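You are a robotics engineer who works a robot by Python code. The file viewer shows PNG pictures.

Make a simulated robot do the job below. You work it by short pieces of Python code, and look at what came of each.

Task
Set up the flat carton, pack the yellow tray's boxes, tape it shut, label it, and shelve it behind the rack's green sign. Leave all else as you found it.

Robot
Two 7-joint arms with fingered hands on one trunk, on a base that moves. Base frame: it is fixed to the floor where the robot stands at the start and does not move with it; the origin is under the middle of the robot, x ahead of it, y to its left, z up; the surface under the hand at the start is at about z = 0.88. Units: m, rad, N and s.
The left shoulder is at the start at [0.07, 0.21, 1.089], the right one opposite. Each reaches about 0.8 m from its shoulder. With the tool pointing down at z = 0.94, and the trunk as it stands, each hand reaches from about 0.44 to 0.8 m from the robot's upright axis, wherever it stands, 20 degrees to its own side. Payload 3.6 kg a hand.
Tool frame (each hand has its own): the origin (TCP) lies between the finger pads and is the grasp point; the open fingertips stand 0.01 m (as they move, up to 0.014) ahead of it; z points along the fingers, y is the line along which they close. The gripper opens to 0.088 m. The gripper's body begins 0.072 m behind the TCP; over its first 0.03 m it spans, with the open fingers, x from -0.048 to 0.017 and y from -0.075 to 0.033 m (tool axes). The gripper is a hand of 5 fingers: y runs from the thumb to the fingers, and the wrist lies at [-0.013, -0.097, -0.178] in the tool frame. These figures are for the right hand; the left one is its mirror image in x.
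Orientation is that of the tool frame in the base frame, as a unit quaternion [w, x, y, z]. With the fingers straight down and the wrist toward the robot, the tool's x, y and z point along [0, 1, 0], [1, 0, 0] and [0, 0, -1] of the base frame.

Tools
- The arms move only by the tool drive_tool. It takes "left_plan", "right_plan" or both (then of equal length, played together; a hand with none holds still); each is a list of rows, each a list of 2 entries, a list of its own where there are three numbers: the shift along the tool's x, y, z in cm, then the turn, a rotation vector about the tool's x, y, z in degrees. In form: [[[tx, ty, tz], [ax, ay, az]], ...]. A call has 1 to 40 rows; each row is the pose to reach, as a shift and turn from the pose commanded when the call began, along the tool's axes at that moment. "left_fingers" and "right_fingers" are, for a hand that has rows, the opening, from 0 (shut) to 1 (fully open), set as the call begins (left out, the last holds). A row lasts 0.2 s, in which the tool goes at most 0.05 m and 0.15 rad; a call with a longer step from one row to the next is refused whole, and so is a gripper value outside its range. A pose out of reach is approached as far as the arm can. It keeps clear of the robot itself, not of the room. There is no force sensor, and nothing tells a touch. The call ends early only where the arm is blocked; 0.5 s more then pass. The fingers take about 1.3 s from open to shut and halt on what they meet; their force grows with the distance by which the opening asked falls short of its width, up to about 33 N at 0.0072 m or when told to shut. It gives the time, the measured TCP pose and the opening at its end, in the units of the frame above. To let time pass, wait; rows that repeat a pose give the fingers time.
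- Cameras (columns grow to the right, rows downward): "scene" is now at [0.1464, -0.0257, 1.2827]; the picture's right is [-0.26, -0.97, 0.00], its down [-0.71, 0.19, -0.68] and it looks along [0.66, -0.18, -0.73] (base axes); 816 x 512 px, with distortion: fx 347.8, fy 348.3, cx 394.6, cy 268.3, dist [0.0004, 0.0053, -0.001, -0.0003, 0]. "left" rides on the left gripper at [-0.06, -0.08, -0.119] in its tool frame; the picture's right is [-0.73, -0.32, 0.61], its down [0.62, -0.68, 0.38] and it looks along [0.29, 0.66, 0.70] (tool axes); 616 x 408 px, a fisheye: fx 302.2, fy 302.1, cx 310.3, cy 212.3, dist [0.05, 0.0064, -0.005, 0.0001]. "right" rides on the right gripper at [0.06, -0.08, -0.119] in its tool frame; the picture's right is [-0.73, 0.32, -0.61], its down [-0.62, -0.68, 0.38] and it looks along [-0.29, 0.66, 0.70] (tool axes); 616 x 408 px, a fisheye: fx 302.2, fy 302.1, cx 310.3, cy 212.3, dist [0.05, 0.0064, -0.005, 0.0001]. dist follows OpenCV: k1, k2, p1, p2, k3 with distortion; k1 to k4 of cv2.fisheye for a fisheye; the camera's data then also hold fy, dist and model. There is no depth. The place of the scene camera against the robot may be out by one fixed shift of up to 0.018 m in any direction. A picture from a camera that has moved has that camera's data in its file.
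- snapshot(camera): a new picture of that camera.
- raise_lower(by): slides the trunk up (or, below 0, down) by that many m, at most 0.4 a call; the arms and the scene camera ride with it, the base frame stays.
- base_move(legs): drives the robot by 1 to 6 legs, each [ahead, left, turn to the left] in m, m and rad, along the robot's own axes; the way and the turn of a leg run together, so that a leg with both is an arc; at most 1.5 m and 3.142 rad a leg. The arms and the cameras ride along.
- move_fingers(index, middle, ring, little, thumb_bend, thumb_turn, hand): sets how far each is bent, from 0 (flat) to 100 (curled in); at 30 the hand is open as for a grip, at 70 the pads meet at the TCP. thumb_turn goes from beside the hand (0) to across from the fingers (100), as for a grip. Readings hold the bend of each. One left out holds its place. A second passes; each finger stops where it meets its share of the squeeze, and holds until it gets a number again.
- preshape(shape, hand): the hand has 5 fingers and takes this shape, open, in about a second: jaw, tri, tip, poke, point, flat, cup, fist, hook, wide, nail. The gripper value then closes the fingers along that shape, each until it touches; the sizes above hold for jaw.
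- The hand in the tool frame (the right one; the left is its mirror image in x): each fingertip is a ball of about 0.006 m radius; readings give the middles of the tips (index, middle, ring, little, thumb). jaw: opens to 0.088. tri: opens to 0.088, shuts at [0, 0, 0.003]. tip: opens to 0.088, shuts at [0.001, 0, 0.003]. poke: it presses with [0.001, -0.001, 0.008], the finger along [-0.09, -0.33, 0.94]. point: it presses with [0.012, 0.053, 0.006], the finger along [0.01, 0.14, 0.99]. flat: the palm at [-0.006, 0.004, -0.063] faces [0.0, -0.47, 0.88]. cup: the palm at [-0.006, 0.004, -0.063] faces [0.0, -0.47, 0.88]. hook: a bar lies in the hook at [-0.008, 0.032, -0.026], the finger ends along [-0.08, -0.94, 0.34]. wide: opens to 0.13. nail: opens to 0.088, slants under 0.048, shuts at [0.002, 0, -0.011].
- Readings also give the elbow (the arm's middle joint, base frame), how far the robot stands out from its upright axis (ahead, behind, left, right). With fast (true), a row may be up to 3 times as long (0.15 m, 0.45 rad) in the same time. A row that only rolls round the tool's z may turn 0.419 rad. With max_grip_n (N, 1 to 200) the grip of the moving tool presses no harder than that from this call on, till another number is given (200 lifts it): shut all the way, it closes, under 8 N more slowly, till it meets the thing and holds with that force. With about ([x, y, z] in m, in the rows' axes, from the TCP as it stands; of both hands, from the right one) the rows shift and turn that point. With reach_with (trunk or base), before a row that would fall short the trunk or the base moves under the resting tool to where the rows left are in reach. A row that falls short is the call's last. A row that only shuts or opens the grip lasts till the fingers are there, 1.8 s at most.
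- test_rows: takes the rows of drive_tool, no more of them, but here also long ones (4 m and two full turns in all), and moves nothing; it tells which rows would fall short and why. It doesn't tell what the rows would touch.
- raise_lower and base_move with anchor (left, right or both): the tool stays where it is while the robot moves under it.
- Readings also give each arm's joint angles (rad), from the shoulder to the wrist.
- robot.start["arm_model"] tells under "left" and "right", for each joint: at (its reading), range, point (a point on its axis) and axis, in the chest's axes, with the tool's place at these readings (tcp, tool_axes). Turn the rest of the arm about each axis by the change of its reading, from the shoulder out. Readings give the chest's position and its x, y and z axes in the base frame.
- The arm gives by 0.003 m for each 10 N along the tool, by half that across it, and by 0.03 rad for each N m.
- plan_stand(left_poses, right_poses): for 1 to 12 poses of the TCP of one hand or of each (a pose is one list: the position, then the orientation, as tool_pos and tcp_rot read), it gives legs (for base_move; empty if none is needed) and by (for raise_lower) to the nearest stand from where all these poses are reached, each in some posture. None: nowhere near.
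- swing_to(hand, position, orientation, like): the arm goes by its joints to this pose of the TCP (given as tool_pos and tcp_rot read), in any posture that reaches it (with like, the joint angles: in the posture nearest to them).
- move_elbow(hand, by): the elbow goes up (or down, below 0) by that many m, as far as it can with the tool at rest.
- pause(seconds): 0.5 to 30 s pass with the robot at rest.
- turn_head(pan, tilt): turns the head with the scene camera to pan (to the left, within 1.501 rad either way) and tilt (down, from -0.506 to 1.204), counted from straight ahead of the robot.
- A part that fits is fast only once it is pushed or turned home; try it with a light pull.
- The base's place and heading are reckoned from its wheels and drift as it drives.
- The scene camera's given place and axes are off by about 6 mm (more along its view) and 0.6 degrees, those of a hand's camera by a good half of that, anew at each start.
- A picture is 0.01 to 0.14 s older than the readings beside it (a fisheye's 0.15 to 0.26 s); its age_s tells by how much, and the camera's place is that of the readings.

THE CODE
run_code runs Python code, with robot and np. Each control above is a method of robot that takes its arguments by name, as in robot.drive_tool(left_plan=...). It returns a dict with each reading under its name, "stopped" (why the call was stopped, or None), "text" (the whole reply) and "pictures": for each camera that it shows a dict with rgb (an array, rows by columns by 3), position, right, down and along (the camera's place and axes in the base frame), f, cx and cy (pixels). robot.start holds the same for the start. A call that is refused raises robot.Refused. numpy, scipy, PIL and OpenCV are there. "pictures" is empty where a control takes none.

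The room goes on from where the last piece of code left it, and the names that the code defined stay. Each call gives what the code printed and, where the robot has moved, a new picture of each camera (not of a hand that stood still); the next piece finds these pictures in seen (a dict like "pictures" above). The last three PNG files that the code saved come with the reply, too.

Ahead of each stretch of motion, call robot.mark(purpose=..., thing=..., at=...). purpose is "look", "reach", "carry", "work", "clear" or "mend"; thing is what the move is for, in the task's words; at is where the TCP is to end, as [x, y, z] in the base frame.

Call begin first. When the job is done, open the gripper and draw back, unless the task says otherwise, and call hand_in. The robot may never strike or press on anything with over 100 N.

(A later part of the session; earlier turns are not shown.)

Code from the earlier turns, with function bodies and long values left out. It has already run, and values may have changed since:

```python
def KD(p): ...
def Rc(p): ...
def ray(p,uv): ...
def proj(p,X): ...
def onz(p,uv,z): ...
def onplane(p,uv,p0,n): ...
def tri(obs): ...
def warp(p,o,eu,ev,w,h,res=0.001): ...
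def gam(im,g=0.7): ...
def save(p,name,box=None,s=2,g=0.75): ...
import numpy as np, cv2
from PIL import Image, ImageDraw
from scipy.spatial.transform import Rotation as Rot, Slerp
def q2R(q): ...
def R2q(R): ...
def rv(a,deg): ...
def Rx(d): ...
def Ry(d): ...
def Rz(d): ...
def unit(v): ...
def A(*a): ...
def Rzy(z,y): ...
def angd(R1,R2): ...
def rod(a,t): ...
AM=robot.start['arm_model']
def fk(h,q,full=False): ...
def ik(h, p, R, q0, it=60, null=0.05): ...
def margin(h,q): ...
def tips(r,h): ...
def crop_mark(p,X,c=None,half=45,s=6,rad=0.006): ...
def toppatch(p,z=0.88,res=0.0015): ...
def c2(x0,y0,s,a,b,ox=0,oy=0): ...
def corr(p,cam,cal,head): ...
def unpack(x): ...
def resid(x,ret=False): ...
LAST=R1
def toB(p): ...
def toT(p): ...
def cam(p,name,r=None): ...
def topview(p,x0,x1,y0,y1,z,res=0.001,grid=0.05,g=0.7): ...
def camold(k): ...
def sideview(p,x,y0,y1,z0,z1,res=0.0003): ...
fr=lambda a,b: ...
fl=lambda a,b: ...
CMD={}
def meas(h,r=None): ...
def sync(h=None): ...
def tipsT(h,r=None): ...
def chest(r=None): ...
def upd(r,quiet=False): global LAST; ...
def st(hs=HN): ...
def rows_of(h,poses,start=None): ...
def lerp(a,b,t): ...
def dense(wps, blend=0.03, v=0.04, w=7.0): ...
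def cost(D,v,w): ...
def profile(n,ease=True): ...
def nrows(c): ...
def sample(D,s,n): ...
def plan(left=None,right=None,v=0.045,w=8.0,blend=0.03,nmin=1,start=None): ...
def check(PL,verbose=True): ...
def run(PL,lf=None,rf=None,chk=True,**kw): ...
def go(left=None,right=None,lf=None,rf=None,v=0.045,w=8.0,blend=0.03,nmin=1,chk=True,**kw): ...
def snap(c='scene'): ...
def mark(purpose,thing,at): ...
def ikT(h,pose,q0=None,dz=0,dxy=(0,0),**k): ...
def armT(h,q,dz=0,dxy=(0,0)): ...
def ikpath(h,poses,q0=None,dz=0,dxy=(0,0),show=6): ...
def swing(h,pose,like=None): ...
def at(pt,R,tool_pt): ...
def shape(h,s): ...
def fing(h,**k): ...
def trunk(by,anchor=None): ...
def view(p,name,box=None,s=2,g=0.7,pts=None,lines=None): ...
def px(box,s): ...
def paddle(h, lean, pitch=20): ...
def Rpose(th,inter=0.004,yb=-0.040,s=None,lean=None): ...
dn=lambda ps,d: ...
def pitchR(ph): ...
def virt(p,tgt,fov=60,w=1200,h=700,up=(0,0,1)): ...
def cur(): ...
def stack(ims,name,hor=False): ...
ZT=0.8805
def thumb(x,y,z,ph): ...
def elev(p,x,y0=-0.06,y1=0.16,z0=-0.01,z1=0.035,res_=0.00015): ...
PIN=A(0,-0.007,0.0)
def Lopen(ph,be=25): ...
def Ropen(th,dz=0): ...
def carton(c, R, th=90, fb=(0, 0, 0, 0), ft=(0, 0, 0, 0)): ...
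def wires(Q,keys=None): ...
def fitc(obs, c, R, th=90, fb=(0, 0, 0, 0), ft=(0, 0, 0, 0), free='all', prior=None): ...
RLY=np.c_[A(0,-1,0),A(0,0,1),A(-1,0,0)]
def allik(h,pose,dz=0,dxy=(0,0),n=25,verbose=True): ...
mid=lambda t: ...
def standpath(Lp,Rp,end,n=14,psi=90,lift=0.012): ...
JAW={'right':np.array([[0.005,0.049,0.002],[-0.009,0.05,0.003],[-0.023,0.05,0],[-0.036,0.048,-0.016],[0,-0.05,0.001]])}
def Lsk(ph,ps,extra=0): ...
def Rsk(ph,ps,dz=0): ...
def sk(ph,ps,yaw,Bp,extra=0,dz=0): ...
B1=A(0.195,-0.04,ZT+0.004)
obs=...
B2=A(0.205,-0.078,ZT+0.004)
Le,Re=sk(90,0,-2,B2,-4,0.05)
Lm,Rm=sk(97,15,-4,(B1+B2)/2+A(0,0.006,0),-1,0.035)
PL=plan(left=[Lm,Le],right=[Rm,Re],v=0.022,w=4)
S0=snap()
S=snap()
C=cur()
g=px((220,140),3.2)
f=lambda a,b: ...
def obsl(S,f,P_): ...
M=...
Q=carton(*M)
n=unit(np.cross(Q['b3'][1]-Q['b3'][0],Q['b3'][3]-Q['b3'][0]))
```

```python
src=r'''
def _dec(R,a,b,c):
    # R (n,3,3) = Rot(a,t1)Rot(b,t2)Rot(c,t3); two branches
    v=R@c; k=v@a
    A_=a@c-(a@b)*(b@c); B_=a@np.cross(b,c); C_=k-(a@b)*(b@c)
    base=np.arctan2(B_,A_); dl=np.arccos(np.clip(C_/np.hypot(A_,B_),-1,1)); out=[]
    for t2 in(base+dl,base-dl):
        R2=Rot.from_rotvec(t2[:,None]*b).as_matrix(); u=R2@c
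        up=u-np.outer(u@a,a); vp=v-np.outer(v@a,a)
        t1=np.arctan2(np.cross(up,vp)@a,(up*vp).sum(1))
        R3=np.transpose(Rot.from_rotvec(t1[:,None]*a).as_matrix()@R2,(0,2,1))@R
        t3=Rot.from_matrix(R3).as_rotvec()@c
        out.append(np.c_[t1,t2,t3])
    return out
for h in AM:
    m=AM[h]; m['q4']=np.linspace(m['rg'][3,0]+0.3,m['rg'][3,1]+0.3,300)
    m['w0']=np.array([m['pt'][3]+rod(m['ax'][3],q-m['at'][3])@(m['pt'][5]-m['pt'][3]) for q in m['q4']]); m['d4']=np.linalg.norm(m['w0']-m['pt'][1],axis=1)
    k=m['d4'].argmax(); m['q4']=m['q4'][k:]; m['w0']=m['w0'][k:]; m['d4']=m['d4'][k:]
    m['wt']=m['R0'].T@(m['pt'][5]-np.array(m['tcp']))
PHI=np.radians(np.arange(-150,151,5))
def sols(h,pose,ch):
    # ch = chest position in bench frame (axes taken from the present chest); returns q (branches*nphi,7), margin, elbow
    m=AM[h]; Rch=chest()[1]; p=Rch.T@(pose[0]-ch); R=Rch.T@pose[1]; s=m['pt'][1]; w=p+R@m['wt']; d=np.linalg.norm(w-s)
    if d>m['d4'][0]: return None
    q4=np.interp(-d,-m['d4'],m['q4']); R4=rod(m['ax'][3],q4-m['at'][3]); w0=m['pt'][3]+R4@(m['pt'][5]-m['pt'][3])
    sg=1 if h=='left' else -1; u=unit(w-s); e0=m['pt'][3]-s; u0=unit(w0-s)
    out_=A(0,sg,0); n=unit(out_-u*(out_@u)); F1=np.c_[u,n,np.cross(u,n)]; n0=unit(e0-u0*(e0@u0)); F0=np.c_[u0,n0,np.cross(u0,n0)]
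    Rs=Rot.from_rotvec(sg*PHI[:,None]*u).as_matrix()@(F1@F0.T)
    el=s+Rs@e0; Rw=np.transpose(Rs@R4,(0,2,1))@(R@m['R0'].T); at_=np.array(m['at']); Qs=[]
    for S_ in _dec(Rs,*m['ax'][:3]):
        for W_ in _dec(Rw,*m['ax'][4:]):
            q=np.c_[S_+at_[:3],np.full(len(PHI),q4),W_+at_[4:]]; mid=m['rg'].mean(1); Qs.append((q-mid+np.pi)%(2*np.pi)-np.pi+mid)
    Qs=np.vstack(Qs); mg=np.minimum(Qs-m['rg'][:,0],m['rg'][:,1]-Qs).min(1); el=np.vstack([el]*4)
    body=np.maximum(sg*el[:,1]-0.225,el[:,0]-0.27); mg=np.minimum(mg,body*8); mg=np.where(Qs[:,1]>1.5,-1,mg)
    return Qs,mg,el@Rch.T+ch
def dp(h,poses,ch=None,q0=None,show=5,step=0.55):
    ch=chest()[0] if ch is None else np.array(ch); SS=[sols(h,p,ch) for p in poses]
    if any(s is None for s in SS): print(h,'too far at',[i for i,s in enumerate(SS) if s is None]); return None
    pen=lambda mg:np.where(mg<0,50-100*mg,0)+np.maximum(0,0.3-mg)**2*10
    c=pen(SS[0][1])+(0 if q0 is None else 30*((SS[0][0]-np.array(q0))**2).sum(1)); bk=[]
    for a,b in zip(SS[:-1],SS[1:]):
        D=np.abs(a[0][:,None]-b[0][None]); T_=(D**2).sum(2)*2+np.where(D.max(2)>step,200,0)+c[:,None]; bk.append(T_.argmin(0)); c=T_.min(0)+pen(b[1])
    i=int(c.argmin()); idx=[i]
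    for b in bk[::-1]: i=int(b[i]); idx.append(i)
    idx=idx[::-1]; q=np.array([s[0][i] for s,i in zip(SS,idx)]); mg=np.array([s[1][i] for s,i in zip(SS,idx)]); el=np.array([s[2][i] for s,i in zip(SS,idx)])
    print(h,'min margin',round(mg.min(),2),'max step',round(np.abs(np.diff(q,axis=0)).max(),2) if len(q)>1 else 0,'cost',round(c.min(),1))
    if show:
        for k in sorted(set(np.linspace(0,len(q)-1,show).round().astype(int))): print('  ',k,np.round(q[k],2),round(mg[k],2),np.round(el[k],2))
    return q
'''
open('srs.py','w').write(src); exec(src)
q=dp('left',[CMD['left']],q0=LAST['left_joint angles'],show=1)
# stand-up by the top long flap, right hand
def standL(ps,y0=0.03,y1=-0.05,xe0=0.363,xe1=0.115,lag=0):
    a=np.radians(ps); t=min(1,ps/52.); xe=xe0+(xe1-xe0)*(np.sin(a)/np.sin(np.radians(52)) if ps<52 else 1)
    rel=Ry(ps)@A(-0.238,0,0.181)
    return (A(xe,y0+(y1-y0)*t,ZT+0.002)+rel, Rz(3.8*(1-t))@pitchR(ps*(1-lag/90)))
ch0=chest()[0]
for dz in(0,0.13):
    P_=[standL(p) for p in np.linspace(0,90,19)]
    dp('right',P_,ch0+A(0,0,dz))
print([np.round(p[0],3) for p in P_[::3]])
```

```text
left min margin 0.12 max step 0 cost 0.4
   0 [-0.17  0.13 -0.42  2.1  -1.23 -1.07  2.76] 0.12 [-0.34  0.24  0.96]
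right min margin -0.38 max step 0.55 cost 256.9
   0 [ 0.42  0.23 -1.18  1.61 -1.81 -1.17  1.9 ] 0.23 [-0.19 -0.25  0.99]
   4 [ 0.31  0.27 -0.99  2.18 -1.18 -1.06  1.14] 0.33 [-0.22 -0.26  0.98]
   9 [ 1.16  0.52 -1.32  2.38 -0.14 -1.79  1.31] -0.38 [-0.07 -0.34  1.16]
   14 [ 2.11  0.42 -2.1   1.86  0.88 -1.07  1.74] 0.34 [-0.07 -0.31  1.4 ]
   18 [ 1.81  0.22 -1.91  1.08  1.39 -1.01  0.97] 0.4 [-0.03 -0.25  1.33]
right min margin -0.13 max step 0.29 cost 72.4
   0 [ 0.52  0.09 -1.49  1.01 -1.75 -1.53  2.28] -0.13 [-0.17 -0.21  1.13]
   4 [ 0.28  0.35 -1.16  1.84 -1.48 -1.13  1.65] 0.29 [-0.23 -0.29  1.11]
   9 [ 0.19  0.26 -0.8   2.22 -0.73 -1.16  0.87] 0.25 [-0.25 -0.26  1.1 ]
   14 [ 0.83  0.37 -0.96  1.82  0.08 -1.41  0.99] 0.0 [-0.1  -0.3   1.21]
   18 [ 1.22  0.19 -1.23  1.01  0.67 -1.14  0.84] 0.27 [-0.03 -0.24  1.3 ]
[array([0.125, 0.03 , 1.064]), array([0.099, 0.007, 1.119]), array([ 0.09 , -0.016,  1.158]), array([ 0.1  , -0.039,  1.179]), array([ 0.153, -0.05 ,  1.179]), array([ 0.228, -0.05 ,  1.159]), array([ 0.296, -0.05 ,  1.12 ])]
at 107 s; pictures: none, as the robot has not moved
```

```python
def standL(ps,sk_=0,y0=0.03,y1=-0.05,xe0=0.363,xe1=0.115,b0=15,b1=-10,lift=0.0):
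    a=np.radians(ps); t=min(1,ps/47.); xe=xe0+(xe1-xe0)*(np.sin(a)/np.sin(np.radians(47)) if ps<47 else 1)
    be=np.interp(ps,[0,35,50,90],[b0,20,15,b1])
    hinge=Ry(ps)@A(-0.191,0,0.181); rel=hinge+Ry(ps+be)@A(-0.046,0,0)
    R=Rz(3.8*(1-t))@pitchR(ps+be-3)@Ry(sk_)
    return at(A(xe,y0+(y1-y0)*t,ZT+0.002+lift)+rel,R,PIN)
print((pitchR(0)@Ry(30))[:,2])
for sk_ in(0,20,35,50):
  for dz in(0.06,0.13):
    P_=[standL(p,sk_) for p in np.linspace(0,90,19)]
    print(sk_,dz,end=' '); dp('right',P_,ch0+A(0,0,dz),show=4)
```

```text
[ 0.866  0.5   -0.   ]
0 0.06 right min margin 0.02 max step 2.09 cost 230.9
   0 [ 0.39  0.24 -1.18  1.64 -1.61 -1.12  1.8 ] 0.25 [-0.2  -0.25  1.05]
   6 [ 0.34  0.16 -0.82  2.31 -0.61 -1.39  0.7 ] 0.02 [-0.2  -0.24  1.05]
   12 [ 2.18  0.32 -2.32  2.06  0.67 -1.11  2.13] 0.25 [-0.07 -0.29  1.48]
   18 [ 1.86  0.21 -2.25  1.32  1.   -0.75  1.57] 0.32 [-0.03 -0.25  1.4 ]
0 0.13 right min margin -0.2 max step 0.54 cost 153.2
   0 [ 0.44  0.2  -1.33  1.36 -1.65 -1.27  2.03] 0.15 [-0.19 -0.24  1.12]
   6 [ 0.19  0.22 -0.84  2.2  -0.74 -1.18  0.86] 0.23 [-0.25 -0.25  1.1 ]
   12 [ 1.84  0.41 -2.18  2.01  0.44 -1.27  2.04] 0.15 [-0.04 -0.31  1.46]
   18 [ 1.66  0.21 -2.17  1.24  0.8  -0.76  1.62] 0.4 [-0.02 -0.25  1.41]
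20 0.06 right min margin 0.1 max step 0.21 cost 3.4
   0 [ 0.66  0.46 -1.48  1.69 -1.5  -1.09  2.18] 0.32 [-0.15 -0.32  1.1 ]
   6 [ 0.95  0.71 -1.36  2.37 -0.28 -1.28  1.6 ] 0.13 [-0.12 -0.39  1.19]
   12 [ 1.36  0.76 -1.45  2.11  0.4  -1.1   1.61] 0.31 [-0.09 -0.4   1.28]
   18 [ 1.37  0.49 -1.47  1.37  0.78 -0.77  1.22] 0.64 [-0.05 -0.33  1.27]
20 0.13 right min margin 0.21 max step 0.22 cost 2.0
   0 [ 0.58  0.37 -1.48  1.42 -1.68 -1.14  2.39] 0.28 [-0.16 -0.29  1.15]
   6 [ 0.74  0.7  -1.36  2.25 -0.52 -1.14  1.65] 0.27 [-0.15 -0.38  1.21]
   12 [ 1.07  0.73 -1.34  2.05  0.19 -1.05  1.55] 0.36 [-0.11 -0.39  1.28]
   18 [ 1.18  0.44 -1.38  1.28  0.63 -0.7   1.19] 0.72 [-0.06 -0.31  1.29]
35 0.06 right min margin 0.15 max step 0.18 cost 2.4
   0 [ 0.99  0.51 -1.86  1.64 -1.48 -1.19  2.56] 0.22 [-0.1  -0.33  1.17]
   6 [ 1.48  0.82 -1.95  2.33 -0.45 -1.06  2.28] 0.18 [-0.1  -0.41  1.3 ]
   12 [ 1.73  0.83 -1.96  2.08  0.18 -0.68  2.18] 0.43 [-0.1  -0.42  1.35]
   18 [ 1.78  0.43 -2.25  1.35  0.46 -0.16  2.26] 0.32 [-0.04 -0.32  1.37]
35 0.13 right min margin 0.23 max step 0.22 cost 1.7
   0 [ 0.79  0.42 -1.76  1.36 -1.69 -1.19  2.73] 0.23 [-0.12 -0.31  1.19]
   6 [ 1.15  0.82 -1.82  2.19 -0.68 -0.99  2.27] 0.32 [-0.12 -0.41  1.3 ]
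   12 [ 1.43  0.82 -1.83  2.01 -0.02 -0.68  2.17] 0.5 [-0.1  -0.41  1.36]
   18 [ 1.52  0.45 -2.06  1.23  0.36 -0.17  2.14] 0.51 [-0.04 -0.32  1.37]
50 0.06 right min margin 0.2 max step 0.19 cost 2.0
   0 [ 1.08  0.51 -1.97  1.52  1.47  1.17 -0.18] 0.24 [-0.08 -0.33  1.19]
   6 [ 1.66  0.82 -2.23  2.23  2.31  0.93 -0.3 ] 0.28 [-0.1  -0.42  1.33]
   12 [ 1.94  0.76 -2.33  2.01  2.59  0.53 -0.01] 0.23 [-0.1  -0.4   1.39]
   18 [ 1.5   0.56 -1.88  1.26  2.32 -0.03  0.22] 0.54 [-0.05 -0.35  1.3 ]
50 0.13 right min margin 0.34 max step 0.23 cost 1.7
   0 [ 0.37  0.32 -0.93  1.22  0.34  0.84  0.38] 0.47 [-0.2  -0.28  1.13]
   6 [ 0.05  0.43 -0.46  2.08  0.68 -0.29  0.36] 0.43 [-0.28 -0.32  1.12]
   12 [ 0.31  0.39 -0.37  1.91  0.79 -0.71  0.55] 0.6 [-0.21 -0.31  1.13]
   18 [ 0.72  0.23 -0.47  1.11  1.16 -0.66  0.2 ] 0.34 [-0.11 -0.27  1.19]
at 107 s; pictures: none, as the robot has not moved
```

```python
src=r'''
AX7=A(0,0.6018,0.7987); WR=A(-0.0126,-0.0968,-0.1778)
def handS(h,op=1.0,tips_=None):
    # spheres (x,y,z,r,tag) in tool frame; tags 0-3 fingers,4 thumb,5 palm,6 wrist,7 camera
    sx=1 if h=='right' else -1; S_=[]
    shut=np.array([[0.005,0.006,0.003],[-0.009,0.006,0.003],[-0.023,0.006,0],[-0.036,0.008,-0.01],[0,-0.007,0.003]])
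    T_=shut+(JAW['right']-shut)*op if tips_ is None else np.array(tips_)*A(sx,1,1)
    mcp=np.array([[0.008,0.016,-0.056],[-0.009,0.017,-0.055],[-0.025,0.015,-0.057],[-0.039,0.010,-0.061]]); ln=[0.074,0.082,0.077,0.064]
    for i in range(4):
        d=T_[i]-mcp[i]; c=np.linalg.norm(d); bul=np.sqrt(max(0,3*c*(ln[i]-c)/8)); n=unit(np.cross(d,[1,0,0]))
        for t in np.linspace(0,1,7): S_.append([*(mcp[i]+d*t+n*bul*4*t*(1-t)),0.008-0.002*t,i])
    b=A(0.002,-0.026,-0.085); d=T_[4]-b; c=np.linalg.norm(d); bul=np.sqrt(max(0,3*c*(0.095-c)/8)); n=-unit(np.cross(d,[1,0,0]))
    for t in np.linspace(0,1,9): S_.append([*(b+d*t+n*bul*4*t*(1-t)),np.interp(t,[0,0.35,0.55,1],[0.016,0.014,0.009,0.0065]),4])
    for x in(-0.033,-0.014,0.004):
        for y,z in((0.011,-0.068),(-0.006,-0.081),(-0.024,-0.094)): S_.append([x,y,z,0.015,5])
    for t,r in((0.09,0.031),(0.07,0.033),(0.05,0.036),(0.025,0.038),(0,0.047)): S_.append([*(WR+AX7*t),r,6])
    S_+=[[0.066,-0.088,-0.128,0.02,7],[0.04,-0.075,-0.128,0.01,7]]
    S_=np.array(S_); S_[:,0]*=sx; return S_
def placed(h,pose,op=1.0,tips_=None,q=None,ch=None):
    S_=handS(h,op,tips_).copy(); S_[:,:3]=S_[:,:3]@pose[1].T+pose[0]
    if q is not None:
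        ch=chest()[0] if ch is None else ch; P_=fk(h,q,True)[2]@chest()[1].T+ch
        S_=np.vstack([S_,[[*(P_[5]+(P_[3]-P_[5])*t),0.045 if t<0.8 else 0.06,8] for t in np.linspace(0.12,1,8)]])
    return S_
TAG=['index','middle','ring','little','thumb','palm','wrist','camera','forearm','gun','box']
def dquad(P_,Qd):
    u=Qd[1]-Qd[0]; v=Qd[3]-Qd[0]; r=P_-Qd[0]; a=np.clip(r@u/(u@u),0,1); b=np.clip(r@v/(v@v),0,1)
    return np.linalg.norm(r-np.outer(a,u)-np.outer(b,v),axis=1)-0.0015
def clear(S_,Q,skip=(),lim=0.012):
    out={}
    for k,v in Q.items():
        d=dquad(S_[:,:3],v)-S_[:,3]
        for t in np.unique(S_[:,4]).astype(int):
            m=d[S_[:,4]==t].min()
            if m<lim and (k,TAG[t]) not in skip and k not in skip and TAG[t] not in skip: out[(k,TAG[t])]=round(float(m),3)
    ov=(S_[:,0]>-S_[:,3]); 
    if ov.any():
        dz=np.hypot(np.maximum(-S_[:,0],0),np.maximum(S_[:,2]-ZT,0))-S_[:,3]; i=dz.argmin()
        if dz[i]<lim: out[('table',TAG[int(S_[i,4])])]=round(float(dz[i]),3)
    return out
def dSS(a,b):
    D=np.linalg.norm(a[:,None,:3]-b[None,:,:3],axis=2)-a[:,None,3]-b[None,:,3]; i,j=np.unravel_index(D.argmin(),D.shape)
    return round(float(D[i,j]),3),TAG[int(a[i,4])],TAG[int(b[j,4])]
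def drawS(p,S_,box,s,name=None,lines=None,g=0.7):
    im=Image.fromarray(view(p,None,box,s,g,lines=lines)); d=ImageDraw.Draw(im)
    for (u,v),sp in zip(proj(p,S_[:,:3]),S_):
        r=sp[3]*p['f']/max(0.02,np.linalg.norm(sp[:3]-p['position']))*s; a,b=(u-box[0]+.5)*s,(v-box[1]+.5)*s; d.ellipse([a-r,b-r,a+r,b+r],outline=(255,60,60))
    if name: im.save(name)
    return np.array(im)
def mins(dicts):
    o={}
    for k,d in enumerate(dicts):
        for a,v in d.items():
            if a not in o or v<o[a][0]: o[a]=(v,k)
    return o
'''
open('coll.py','w').write(src); exec(src)
a=drawS(S,placed('right',meas('right'),tips_=LAST['right_fingertips'],q=LAST['right_joint angles']),(390,50,690,260),3.2)
b=drawS(S,placed('left',meas('left'),tips_=LAST['left_fingertips'],q=LAST['left_joint angles']),(190,260,350,470),3.2)
stack([a,b],'a.png',True);
```

```text
at 107 s; pictures: a.png
```

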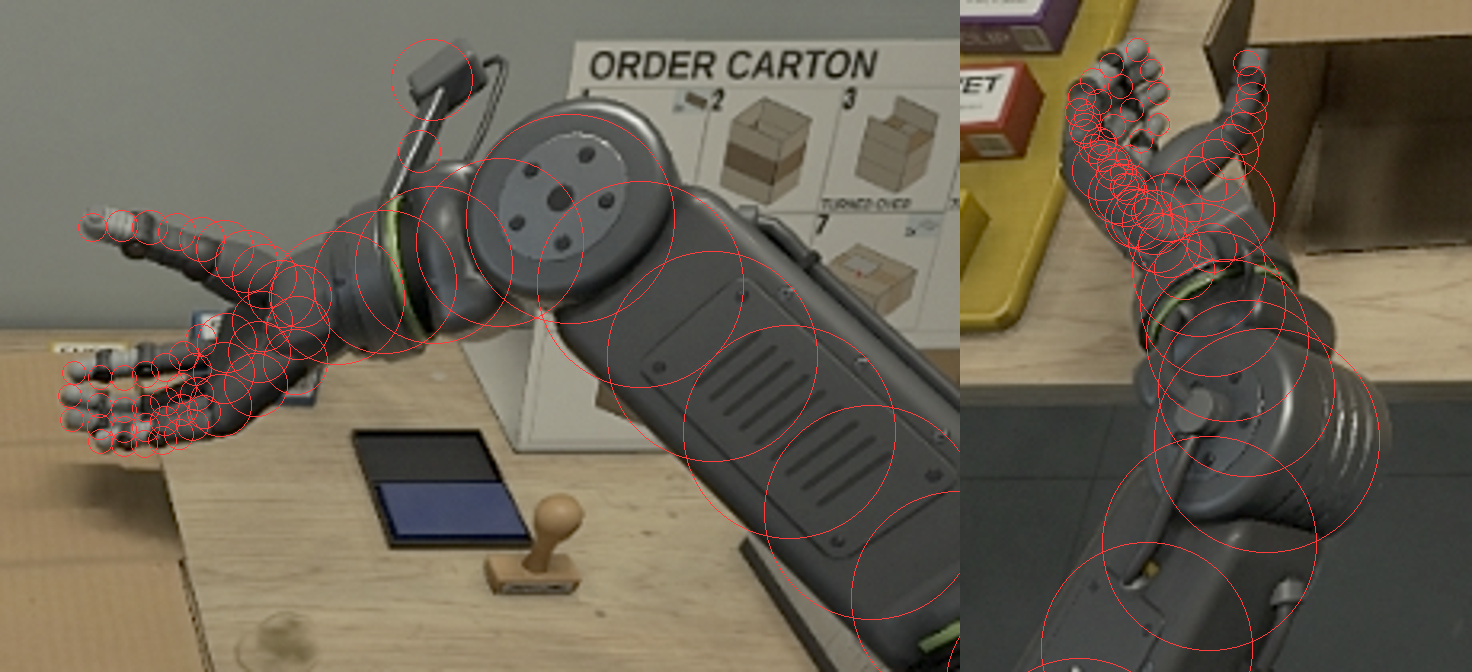

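```python
a=CMD['left']
PL=plan(left=[dn(a,(-0.055,0.002,0)),(a[0]+A(-0.075,0.07,0.01),Rx(25)@a[1])],blend=0.02); check(PL)
print(mins([clear(placed('left',p,0.5),Q) for p in PL['left']]))
mark('clear','flat carton',PL['left'][-1][0]); run(PL); trunk(0.13); st()
S=snap(); view(S,'a.png',(260,170,500,400),5);
```

```text
6 rows: every row is in reach
{('b3', 'thumb'): (-0.003, 0)}
left p [0.026  0.2673 1.1624] err mm [0. 0. 0.] deg [0. 0. 0.] w 0.0436 bend [50.0, 50.0, 50.0, 51.0, 52.0, 100.0] 
   q [-0.459, 0.468, -0.342, 2.265, -1.45, -1.08, 2.78] elbow [-0.417  0.348  1.136]
right p [ 0.2289 -0.0476  1.3054] err mm [0. 0. 0.] deg [0. 0. 0.] w 0.0815 bend [31.0, 30.0, 30.0, 31.0, 34.0, 97.0] 
   q [1.121, 0.627, -0.901, 1.489, 1.691, -1.026, 2.183] elbow [-0.082 -0.368  1.3  ]
chest [-0.3866  0.0047  1.3962] t 114.0
at 115 s; pictures: scene, right, left, a.png
```

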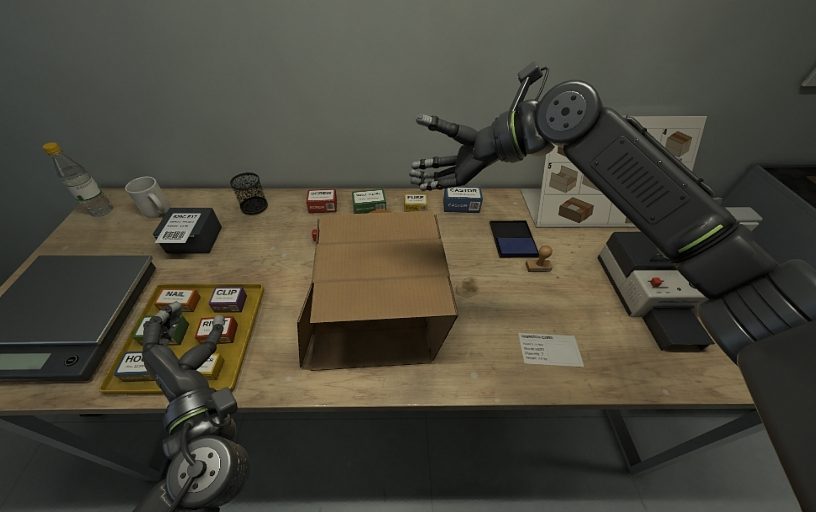

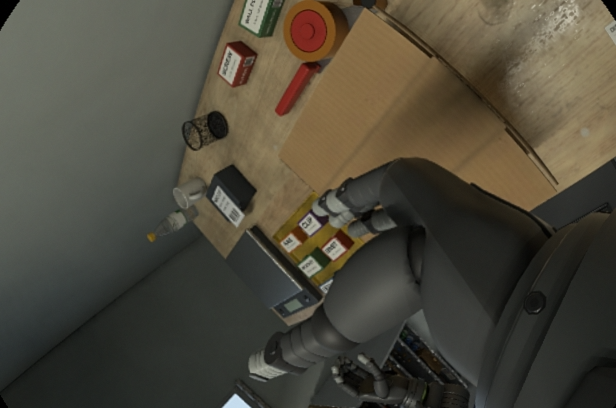

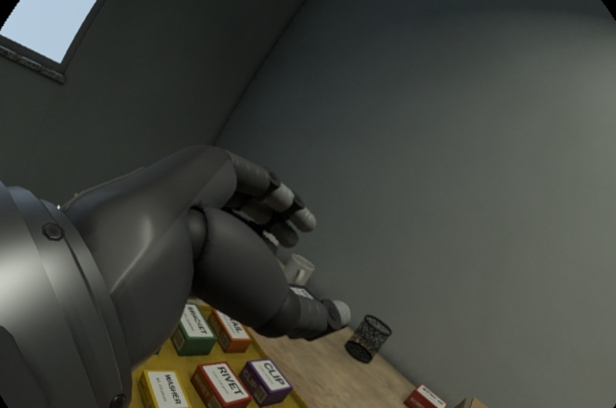

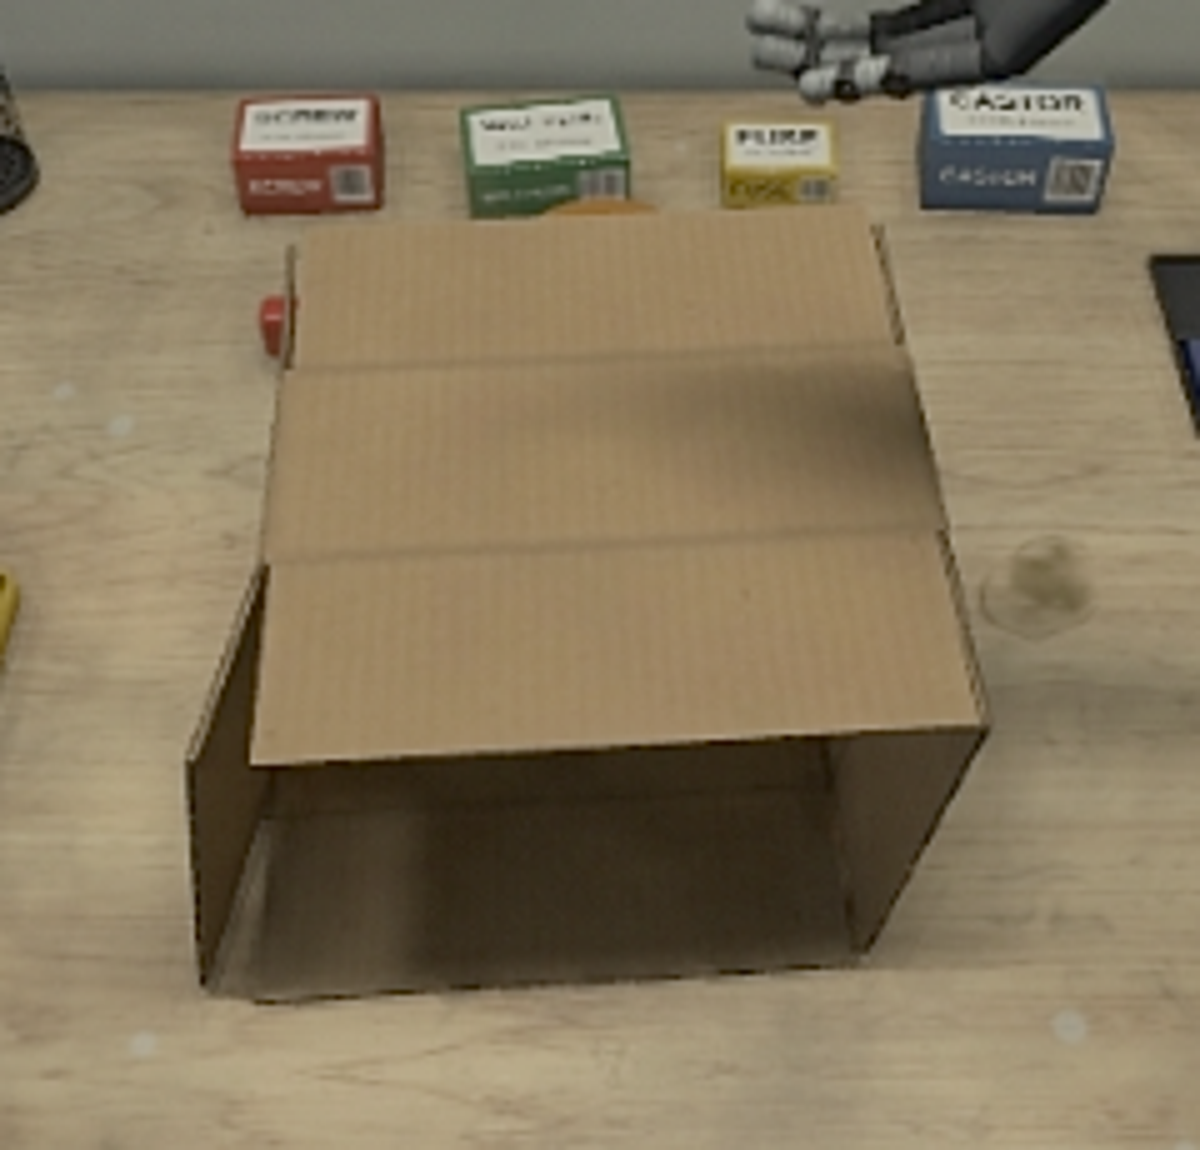

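```python
C=cur(); f=px((260,170),5)
M=fitc(obsl(S,f,[(250,766),(977,724),(303,229),(270,563),(946,530),(289,369),(860,963),(253,1002),(988,726),(188,762),(265,820),(835,790)])+[(C['right'],'t2',2,(279,155)),(C['right'],'t2',3,(366,9)),(C['right'],'b2',3,(556,190))],A(0.22,0.03,0.973),Rz(4)@RLY,85,(0,0,0,-12),prior={7:2,9:2,13:2})
Q=carton(*M); print({k:np.round(Q[k],3) for k in('w0','b2','t0')})
```

```text
c [0.2214 0.0289 0.9766] rot [ 0.3  0.3 -0.6] th 81.2 fb [  1.  -1.  -0. -11.] ft [ 0.  0. -0.  0.] res [-0.6 -0.   0.7  0.4  0.2  1.2 -1.8  0.1 -0.4  0.2 -1.4  1.7 -0.5  0.4  0.2  0.1  0.  -0.4  0.1 -0.6  0.1 -0.6  0.3 -1.  -0.7  0.7  0.5 -1.9  0.4
 -0.1]
{'w0': array([[ 0.262,  0.176,  0.888],
       [ 0.278, -0.084,  0.887],
       [ 0.178, -0.09 ,  0.887],
       [ 0.163,  0.17 ,  0.889]]), 'b2': array([[ 0.18 , -0.115,  1.065],
       [ 0.165,  0.139,  1.066],
       [ 0.075,  0.133,  1.067],
       [ 0.091, -0.12 ,  1.066]]), 't0': array([[ 0.263,  0.173,  0.888],
       [ 0.278, -0.081,  0.887],
       [ 0.368, -0.075,  0.886],
       [ 0.352,  0.178,  0.888]])}
at 115 s; pictures: none, as the robot has not moved
```

```python
kw=dict(sk_=20,y0=0.025,y1=-0.045,xe0=0.360,xe1=0.115,b0=10)
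def standL(ps,sk_=20,y0=0.025,y1=-0.045,xe0=0.360,xe1=0.115,b0=10,b1=-8,lift=0.0):
    a=np.radians(ps); t=min(1,ps/47.); xe=xe0+(xe1-xe0)*(np.sin(a)/np.sin(np.radians(47)) if ps<47 else 1)
    be=np.interp(ps,[0,30,50,90],[b0,22,15,b1])
    hinge=Ry(ps)@A(-0.190,0,0.181); rel=hinge+Ry(ps+be)@A(-0.050,0,0)
    R=Rz(3.4*(1-t))@pitchR(ps+be-2)@Ry(sk_)
    return at(A(xe,y0+(y1-y0)*t,ZT+0.002+lift)+rel,R,PIN)
G=standL(0); Gpre=dn(G,(-0.075,-0.012,0.002)); Gin=dn(G,(0,0,-0.010))
print(G[0],mins([clear(placed('right',lerp(Gpre,Gin,t),0.6),Q) for t in np.linspace(0,1,6)]),clear(placed('right',Gpre,1.0),Q))
qs=dp('right',[Gpre,Gin,G]+[standL(p) for p in np.linspace(0,90,19)[1:]])
q0=np.array(LAST['right_joint angles']); c,Rch=chest(); SL=placed('left',CMD['left'],0.5,q=LAST['left_joint angles'])
for t in np.linspace(0,1,9):
    qq=q0+(qs[0]-q0)*t; p,R=fk('right',qq); ps=(c+Rch@p,Rch@R); SS_=placed('right',ps,1.0,q=qq); print(np.round(ps[0],3),clear(SS_,Q,lim=0.03),dSS(SS_,SL))
```

```text
[0.1217 0.0251 1.0791] {('b2', 'little'): (0.01, 5), ('b2', 'palm'): (0.007, 5)} {}
right min margin 0.19 max step 0.28 cost 2.9
   0 [ 0.27  0.45 -1.29  1.61 -1.99 -1.12  2.34] 0.3 [-0.24 -0.31  1.12]
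   5 [ 0.55  0.59 -1.37  1.99 -1.14 -1.02  1.89] 0.4 [-0.18 -0.35  1.17]
   10 [ 0.79  0.72 -1.24  2.32 -0.17 -1.22  1.53] 0.19 [-0.14 -0.39  1.23]
   15 [ 1.04  0.66 -1.25  1.94  0.31 -1.04  1.43] 0.37 [-0.1  -0.37  1.27]
   20 [ 1.15  0.41 -1.29  1.25  0.7  -0.77  1.08] 0.64 [-0.05 -0.3   1.28]
[ 0.227 -0.047  1.306] {} (0.346, 'ring', 'thumb')
[ 0.245 -0.071  1.198] {} (0.352, 'thumb', 'thumb')
[ 0.253 -0.103  1.118] {('w1', 'index'): 0.026, ('w1', 'middle'): 0.019, ('w1', 'ring'): 0.017, ('w1', 'little'): 0.028, ('t1', 'index'): 0.028, ('t1', 'middle'): 0.022, ('t1', 'ring'): 0.025, ('w2', 'index'): 0.026, ('w2', 'middle'): 0.019, ('w2', 'ring'): 0.017, ('w2', 'little'): 0.028, ('t2', 'index'): 0.027, ('t2', 'middle'): 0.023, ('t2', 'ring'): 0.028} (0.359, 'thumb', 'thumb')
[ 0.252 -0.13   1.067] {('w1', 'thumb'): 0.02, ('w2', 'thumb'): 0.006} (0.328, 'wrist', 'camera')
[ 0.243 -0.141  1.043] {('w1', 'thumb'): -0.006, ('b1', 'thumb'): -0.003, ('b1', 'wrist'): 0.024, ('w2', 'thumb'): -0.007, ('b2', 'thumb'): -0.004, ('b2', 'wrist'): 0.023} (0.297, 'wrist', 'camera')
[ 0.223 -0.13   1.039] {('w1', 'index'): 0.029, ('w1', 'thumb'): 0.003, ('w1', 'palm'): 0.025, ('b1', 'thumb'): -0.013, ('b1', 'palm'): 0.017, ('b1', 'wrist'): -0.007, ('w2', 'index'): 0.029, ('w2', 'thumb'): 0.014, ('w2', 'palm'): 0.024, ('b2', 'thumb'): -0.014, ('b2', 'palm'): 0.016, ('b2', 'wrist'): -0.009} (0.273, 'wrist', 'camera')
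[ 0.186 -0.096  1.048] {('w1', 'index'): 0.013, ('w1', 'middle'): 0.009, ('w1', 'ring'): 0.015, ('w1', 'little'): 0.028, ('b1', 'index'): 0.023, ('b1', 'middle'): 0.013, ('b1', 'ring'): 0.013, ('b1', 'little'): 0.018, ('b1', 'thumb'): 0.008, ('b1', 'palm'): -0.005, ('b1', 'wrist'): -0.009, ('w2', 'index'): 0.012, ('w2', 'middle'): 0.009, ('w2', 'ring'): 0.015, ('w2', 'little'): 0.028, ('b2', 'index'): 0.018, ('b2', 'middle'): 0.011, ('b2', 'ring'): 0.013, ('b2', 'little'): 0.021, ('b2', 'thumb'): -0.014, ('b2', 'palm'): -0.009, ('b2', 'wrist'): -0.017, ('b2', 'camera'): 0.03} (0.234, 'camera', 'camera')
[ 0.129 -0.045  1.064] {('b1', 'little'): 0.024, ('b1', 'palm'): 0.025, ('b2', 'index'): 0.024, ('b2', 'middle'): 0.02, ('b2', 'ring'): 0.014, ('b2', 'little'): 0.008, ('b2', 'thumb'): 0.023, ('b2', 'palm'): 0.008} (0.183, 'camera', 'wrist')
[0.047 0.013 1.081] {} (0.15, 'camera', 'wrist')
at 115 s; pictures: none, as the robot has not moved
```

```python
SU=[standL(p) for p in np.linspace(0,90,19)[1:]]
for mp,mz,mx in((55,1.22,0.09),(45,1.2,0.05),(70,1.24,0.14)):
    wp=[(A(mx,-0.05,mz),pitchR(mp)@Ry(20)),(A(0.025,-0.005,1.11),pitchR(22)@Ry(20)),Gpre,Gin]
    PL=plan(right=wp,blend=0.05); print(mins([clear(placed('right',p,0.8),Q) for p in PL['right']]))
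    check({'right':PL['right']+[G]+SU})
dp('right',PL['right']+[G]+SU,q0=LAST['right_joint angles'],show=9);
```

```text
{('b2', 'little'): (0.01, 24), ('b2', 'palm'): (0.007, 24)}
44 rows: every row is in reach
{('b2', 'little'): (0.01, 24), ('b2', 'palm'): (0.007, 24)}
44 rows: every row is in reach
{('b2', 'little'): (0.01, 24), ('b2', 'palm'): (0.007, 24)}
44 rows: every row is in reach
right min margin 0.19 max step 0.34 cost 6.1
   0 [ 1.13  0.63 -0.9   1.5   1.66 -1.04  2.14] 0.37 [-0.08 -0.37  1.3 ]
   5 [ 1.18  0.68 -1.    1.71  1.31 -1.11  1.89] 0.3 [-0.08 -0.38  1.31]
   11 [ 1.34  0.77 -1.33  2.03  0.8  -1.1   1.74] 0.32 [-0.09 -0.4   1.35]
   16 [ 0.89  0.74 -1.35  2.31 -0.22 -1.23  1.62] 0.19 [-0.13 -0.39  1.25]
   22 [ 0.38  0.42 -1.39  1.53 -1.89 -1.17  2.35] 0.25 [-0.21 -0.31  1.13]
   27 [ 0.51  0.53 -1.38  1.83 -1.4  -1.01  2.06] 0.4 [-0.18 -0.34  1.16]
   32 [ 0.74  0.7  -1.25  2.3  -0.28 -1.2   1.53] 0.21 [-0.15 -0.38  1.22]
   38 [ 1.04  0.66 -1.25  1.94  0.31 -1.04  1.43] 0.37 [-0.1  -0.37  1.27]
   43 [ 1.15  0.41 -1.29  1.25  0.7  -0.77  1.08] 0.64 [-0.05 -0.3   1.28]
at 118 s; pictures: scene
```

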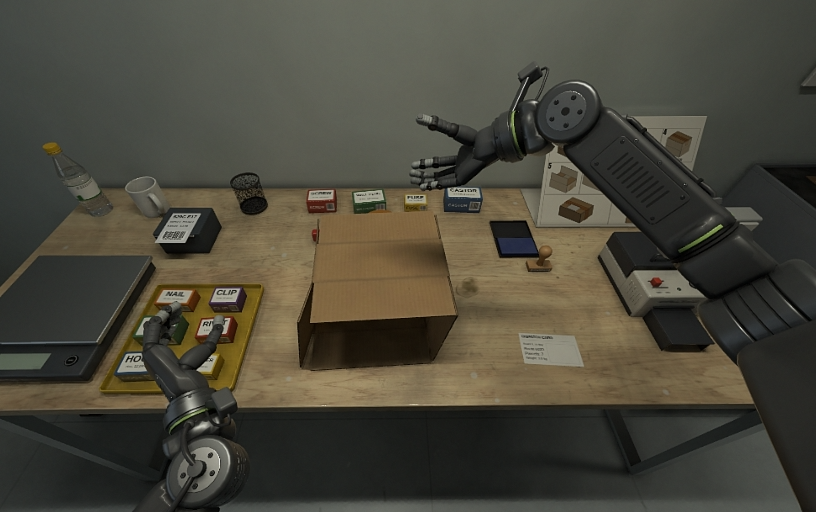

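```python
def grip(h,val=0.0,**kw): return run({h:[CMD[h]]},chk=False,**{('lf' if h=='left' else 'rf'):val},**kw)
wp=[(A(0.05,-0.05,1.2),pitchR(45)@Ry(20)),(A(0.025,-0.005,1.11),pitchR(22)@Ry(20)),Gpre,dn(G,(0,0,-0.007))]
PL=plan(right=wp,blend=0.045)
mark('reach','flat carton',G[0]); run(PL,rf=0.6); st(['right']); p1=snap('right')
grip('right'); st(['right']); print(tipsT('right'))
check({'right':SU})
```

```text
right p [0.1202 0.0262 1.0721] err mm [-1.5  1.1 -0. ] deg [0.  0.2 0.3] w 0.0522 bend [46.0, 46.0, 46.0, 45.0, 47.0, 100.0] 
   q [0.524, 0.346, -1.456, 1.34, -1.817, -1.192, 2.456] elbow [-0.173 -0.281  1.142]
chest [-0.3896  0.0057  1.3981] t 124.5
right p [0.1203 0.0261 1.072 ] err mm [-1.4  1.1 -0.1] deg [-0.2 -0.   0.2] w 0.0017 bend [72.0, 72.0, 71.0, 72.0, 65.0, 100.0] 
   q [0.524, 0.346, -1.457, 1.339, -1.819, -1.19, 2.454] elbow [-0.173 -0.284  1.141]
chest [-0.3895  0.0058  1.3981] t 127.3
[[ 0.1203  0.0312  1.0733]
 [ 0.124   0.0217  1.0735]
 [ 0.1312  0.0062  1.0726]
 [ 0.1257 -0.0109  1.0725]
 [ 0.1194  0.0264  1.0626]]
18 rows: every row is in reach
at 127 s; pictures: scene, right
```

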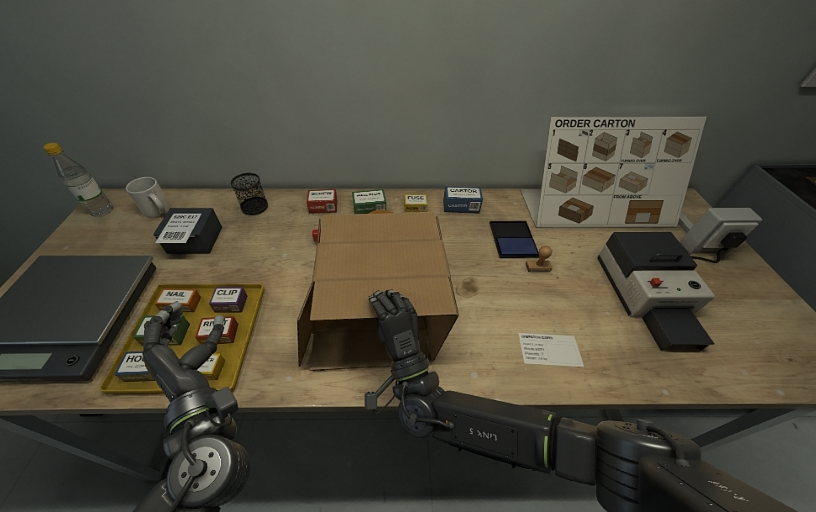

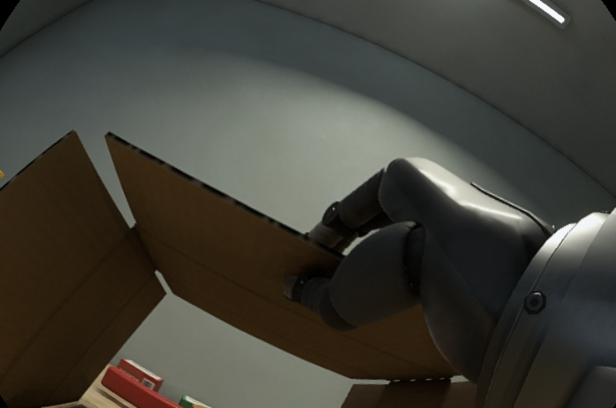

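```python
P1=[standL(50*t,lift=0.002) for t in profile(13)]
mark('carry','flat carton',standL(90)[0]); run({'right':P1}); st(['right'])
C={k:snap(k) for k in('scene','right','left')}
ps=50; Rn=Ry(ps)@RLY; cn=A(0.115,-0.045,ZT+0.004)+Ry(ps)@A(-0.14,0,0.09)
Qn=carton(cn,Rn,82,(0,0,-15,-11))
stack([view(C['scene'],None,(280,200,560,440),3.2,lines=wires(Qn)),view(C['right'],None,None,1.3,lines=wires(Qn))],'a.png',True);
```

```text
right p [ 0.1145 -0.0464  1.196 ] err mm [-2.2 -1.4  1.1] deg [-0.1 -0.1  0. ] w 0.0 bend [71.0, 72.0, 72.0, 72.0, 66.0, 100.0] 
   q [0.747, 0.696, -1.059, 2.265, 0.061, -1.211, 1.375] elbow [-0.144 -0.386  1.224]
chest [-0.3892  0.0052  1.3984] t 130.5
at 131 s; pictures: scene, right, a.png
```

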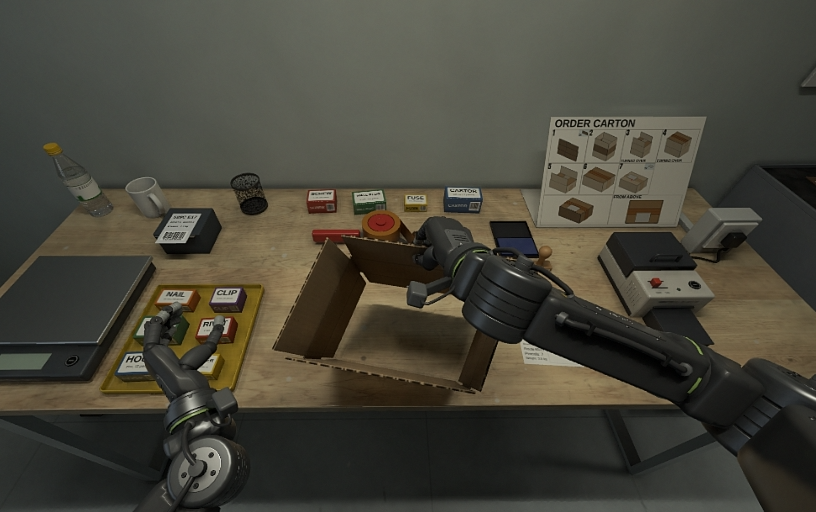

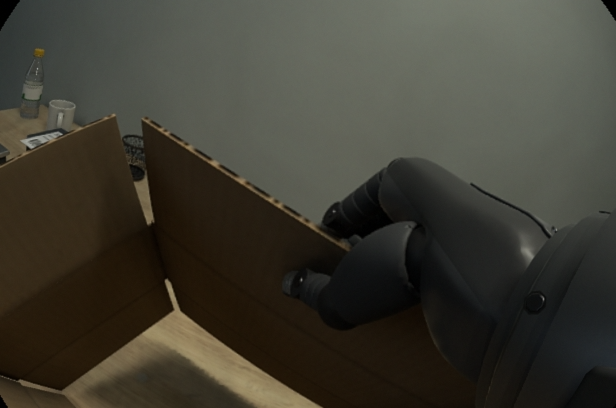

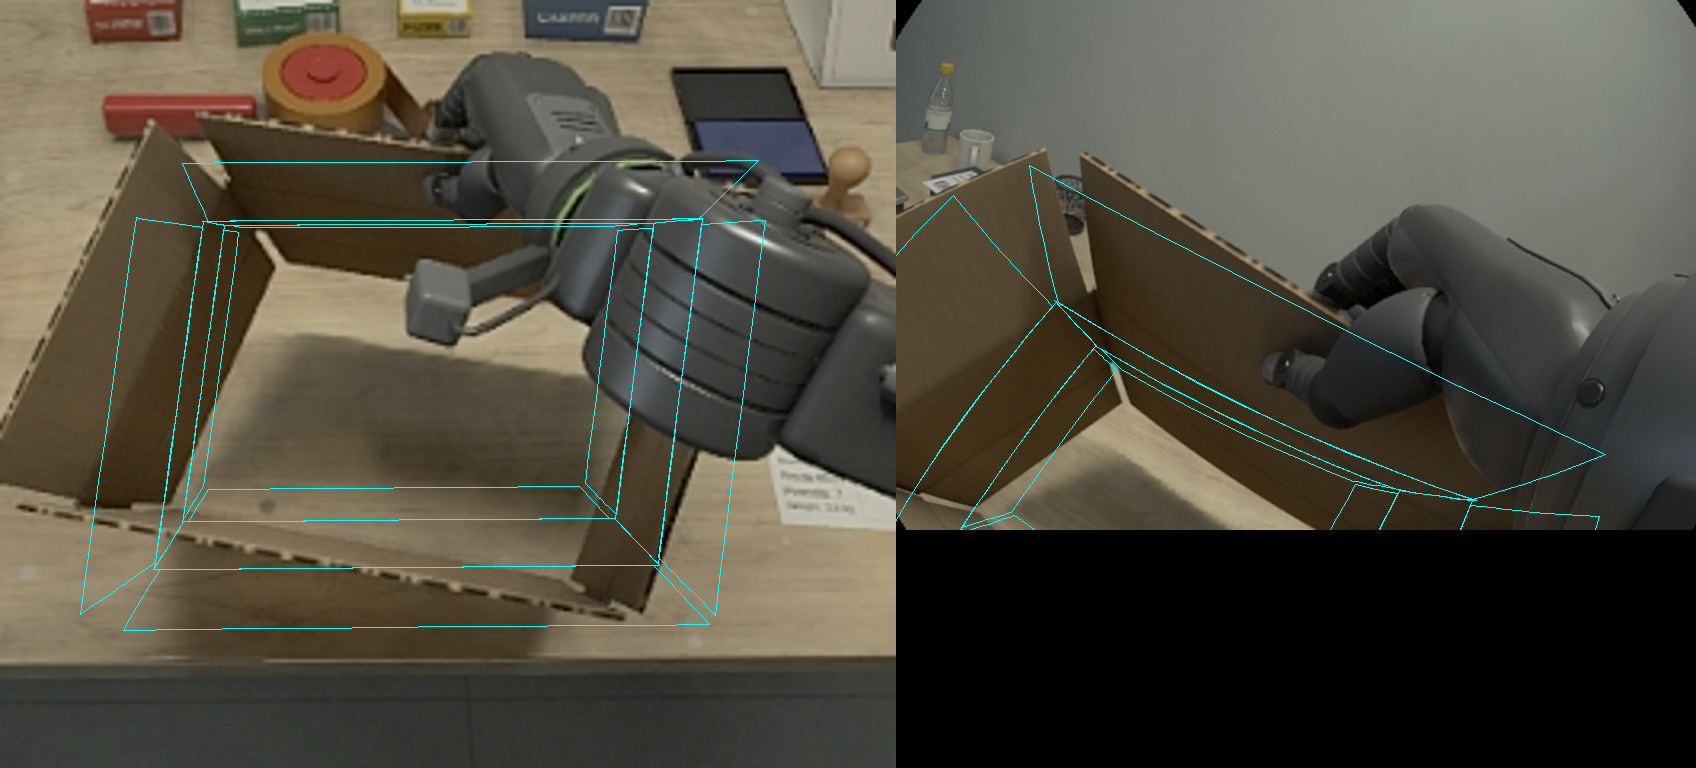

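```python
f=px((280,200),3.2); S=C['scene']
obs=[(S,'b2',2,f(200,116)),(S,'b3',3,f(152,121)),(S,'b0',3,f(15,506)),(S,'b0',2,f(626,618)),(S,'b1',3,f(643,613)),(S,'w2',2,f(229,180)),(S,'w2',1,f(259,231)),(S,'t2',2,f(286,262)),(S,'t3',3,f(275,266)),
(C['right'],'b2',2,(142,118)),(C['right'],'b3',3,(115,115)),(C['right'],'w2',2,(153,223)),(C['right'],'w2',1,(168,280)),(C['right'],'t2',2,(181,311)),(C['right'],'t3',3,(174,310))]
M=fitc(obs,cn,Rz(-10)@Ry(62)@RLY,82,(0,0,-5,-11),prior={7:3,8:3,13:2,14:2})
Q=carton(*M); print({k:np.round(Q[k],3) for k in('t0','t2','b2')}); print(M[1])
stack([view(C['scene'],None,(260,200,560,440),3,lines=wires(Q)),view(C['right'],None,None,1.2,lines=wires(Q))],'a.png',True);
```

```text
c [ 0.0781 -0.0341  1.0624] rot [ 0.7  1.2 -0.8] th 76.6 fb [  1.  -1.  -3. -12.] ft [ 0. -0. -1. -1.] res [-1.1  0.7 -0.2  0.8 -0.7  0.5  0.9 -0.4 -0.3  0.5 -1.1  1.8 -0.9  0.5 -1.3  0.4 -1.   0.2  0.8  0.7  0.7 -0.8 -0.6 -0.7  0.9  0.5  0.4  0.1  1.6
 -0.2]
{'t0': array([[ 0.051,  0.122,  0.98 ],
       [ 0.004, -0.127,  0.977],
       [ 0.044, -0.134,  0.897],
       [ 0.091,  0.115,  0.899]]), 't2': array([[ 0.149, -0.198,  1.056],
       [ 0.197,  0.051,  1.058],
       [ 0.238,  0.044,  0.978],
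       [ 0.191, -0.205,  0.976]]), 'b2': array([[ 0.105, -0.19 ,  1.145],
       [ 0.153,  0.059,  1.147],
       [ 0.117,  0.065,  1.23 ],
       [ 0.07 , -0.184,  1.228]])}
[[-0.1872  0.8767 -0.4431]
 [-0.9823 -0.1709  0.0769]
 [-0.0083  0.4497  0.8932]]
at 131 s; pictures: a.png
```

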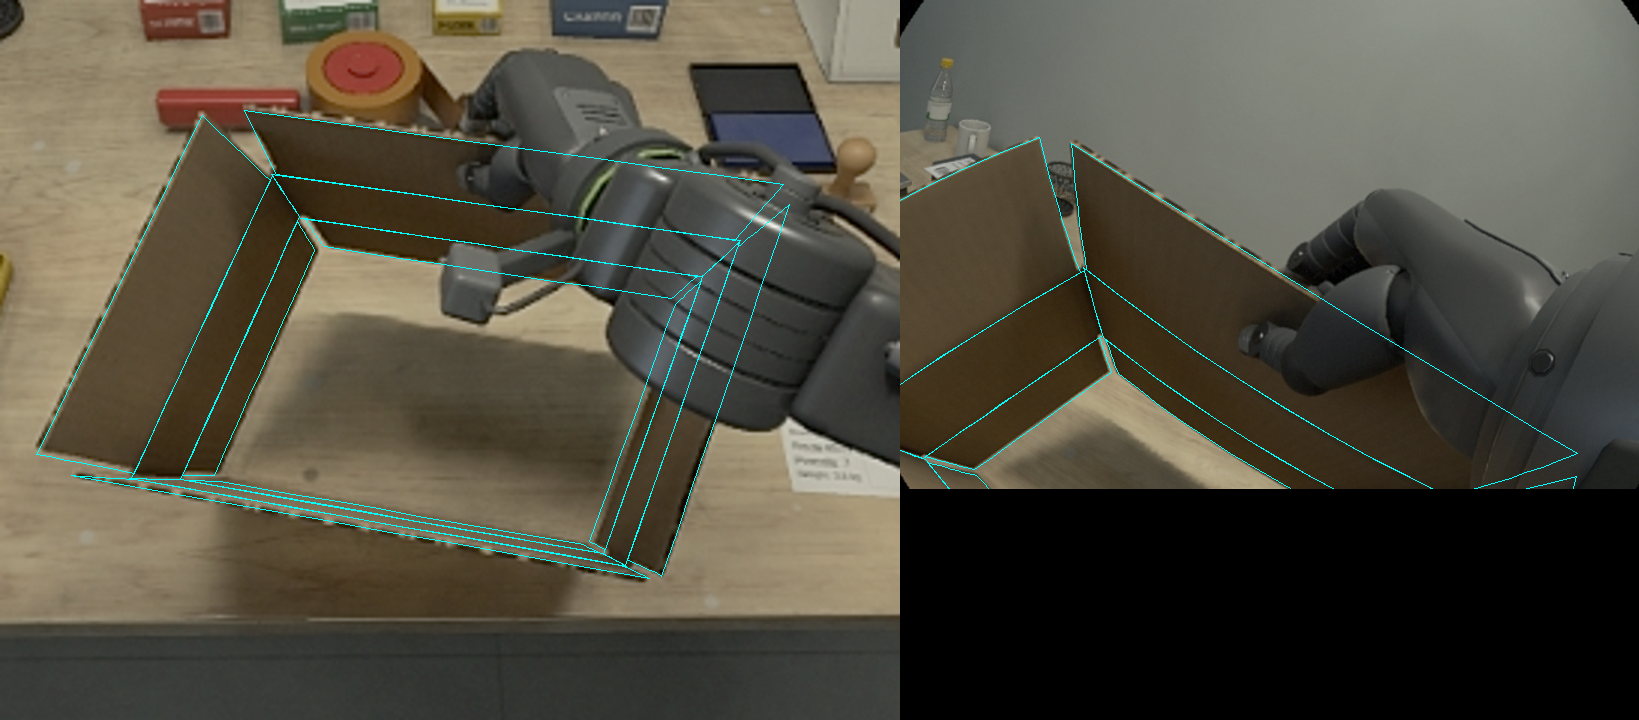

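```python
RUP=np.c_[A(0,-1,0),A(1,0,0),A(0,0,1)]
c_now,R_now=M[0],M[1]; Rp0=CMD['right']
def carry(cT,RT,P0=None,c0=None,R0=None):
    P0=P0 or Rp0; c0=c_now if c0 is None else c0; R0=R_now if R0 is None else R0
    D=RT@R0.T; return (cT+D@(P0[0]-c0),D@P0[1])
cT=A(0.205,-0.045,ZT+0.1405)
P2=[]
for t in profile(10):
    cc,RR=lerp((c_now,R_now),(cT,RUP),t); Qq=carton(cc,RR,77); zmin=min(v[:,2].min() for v in Qq.values())
    cc=cc+A(0,0,max(0,ZT+0.006*(1-t**4)-zmin)); P2.append(carry(cc,RR))
check({'right':P2}); print(P2[-1][0])
mark('carry','flat carton',P2[-1][0]); run({'right':P2}); st(['right'])
C={k:snap(k) for k in('scene','right')}
Qn=carton(cT,RUP,77,(0,0,0,-11))
stack([view(C['scene'],None,(280,160,560,400),3.2,lines=wires(Qn)),view(C['right'],None,None,1.3,lines=wires(Qn))],'a.png',True);
```

```text
10 rows: every row is in reach
[ 0.3002 -0.0474  1.1214]
right p [ 0.3004 -0.0481  1.1242] err mm [ 0.2 -0.7  2.8] deg [-0.1  0.2  0.3] w 0.0011 bend [71.0, 72.0, 72.0, 72.0, 66.0, 100.0] 
   q [1.136, 0.309, -1.077, 0.979, 1.154, -0.852, 0.468] elbow [-0.046 -0.277  1.285]
chest [-0.3895  0.0056  1.3983] t 133.2
at 133 s; pictures: scene, right, a.png
```

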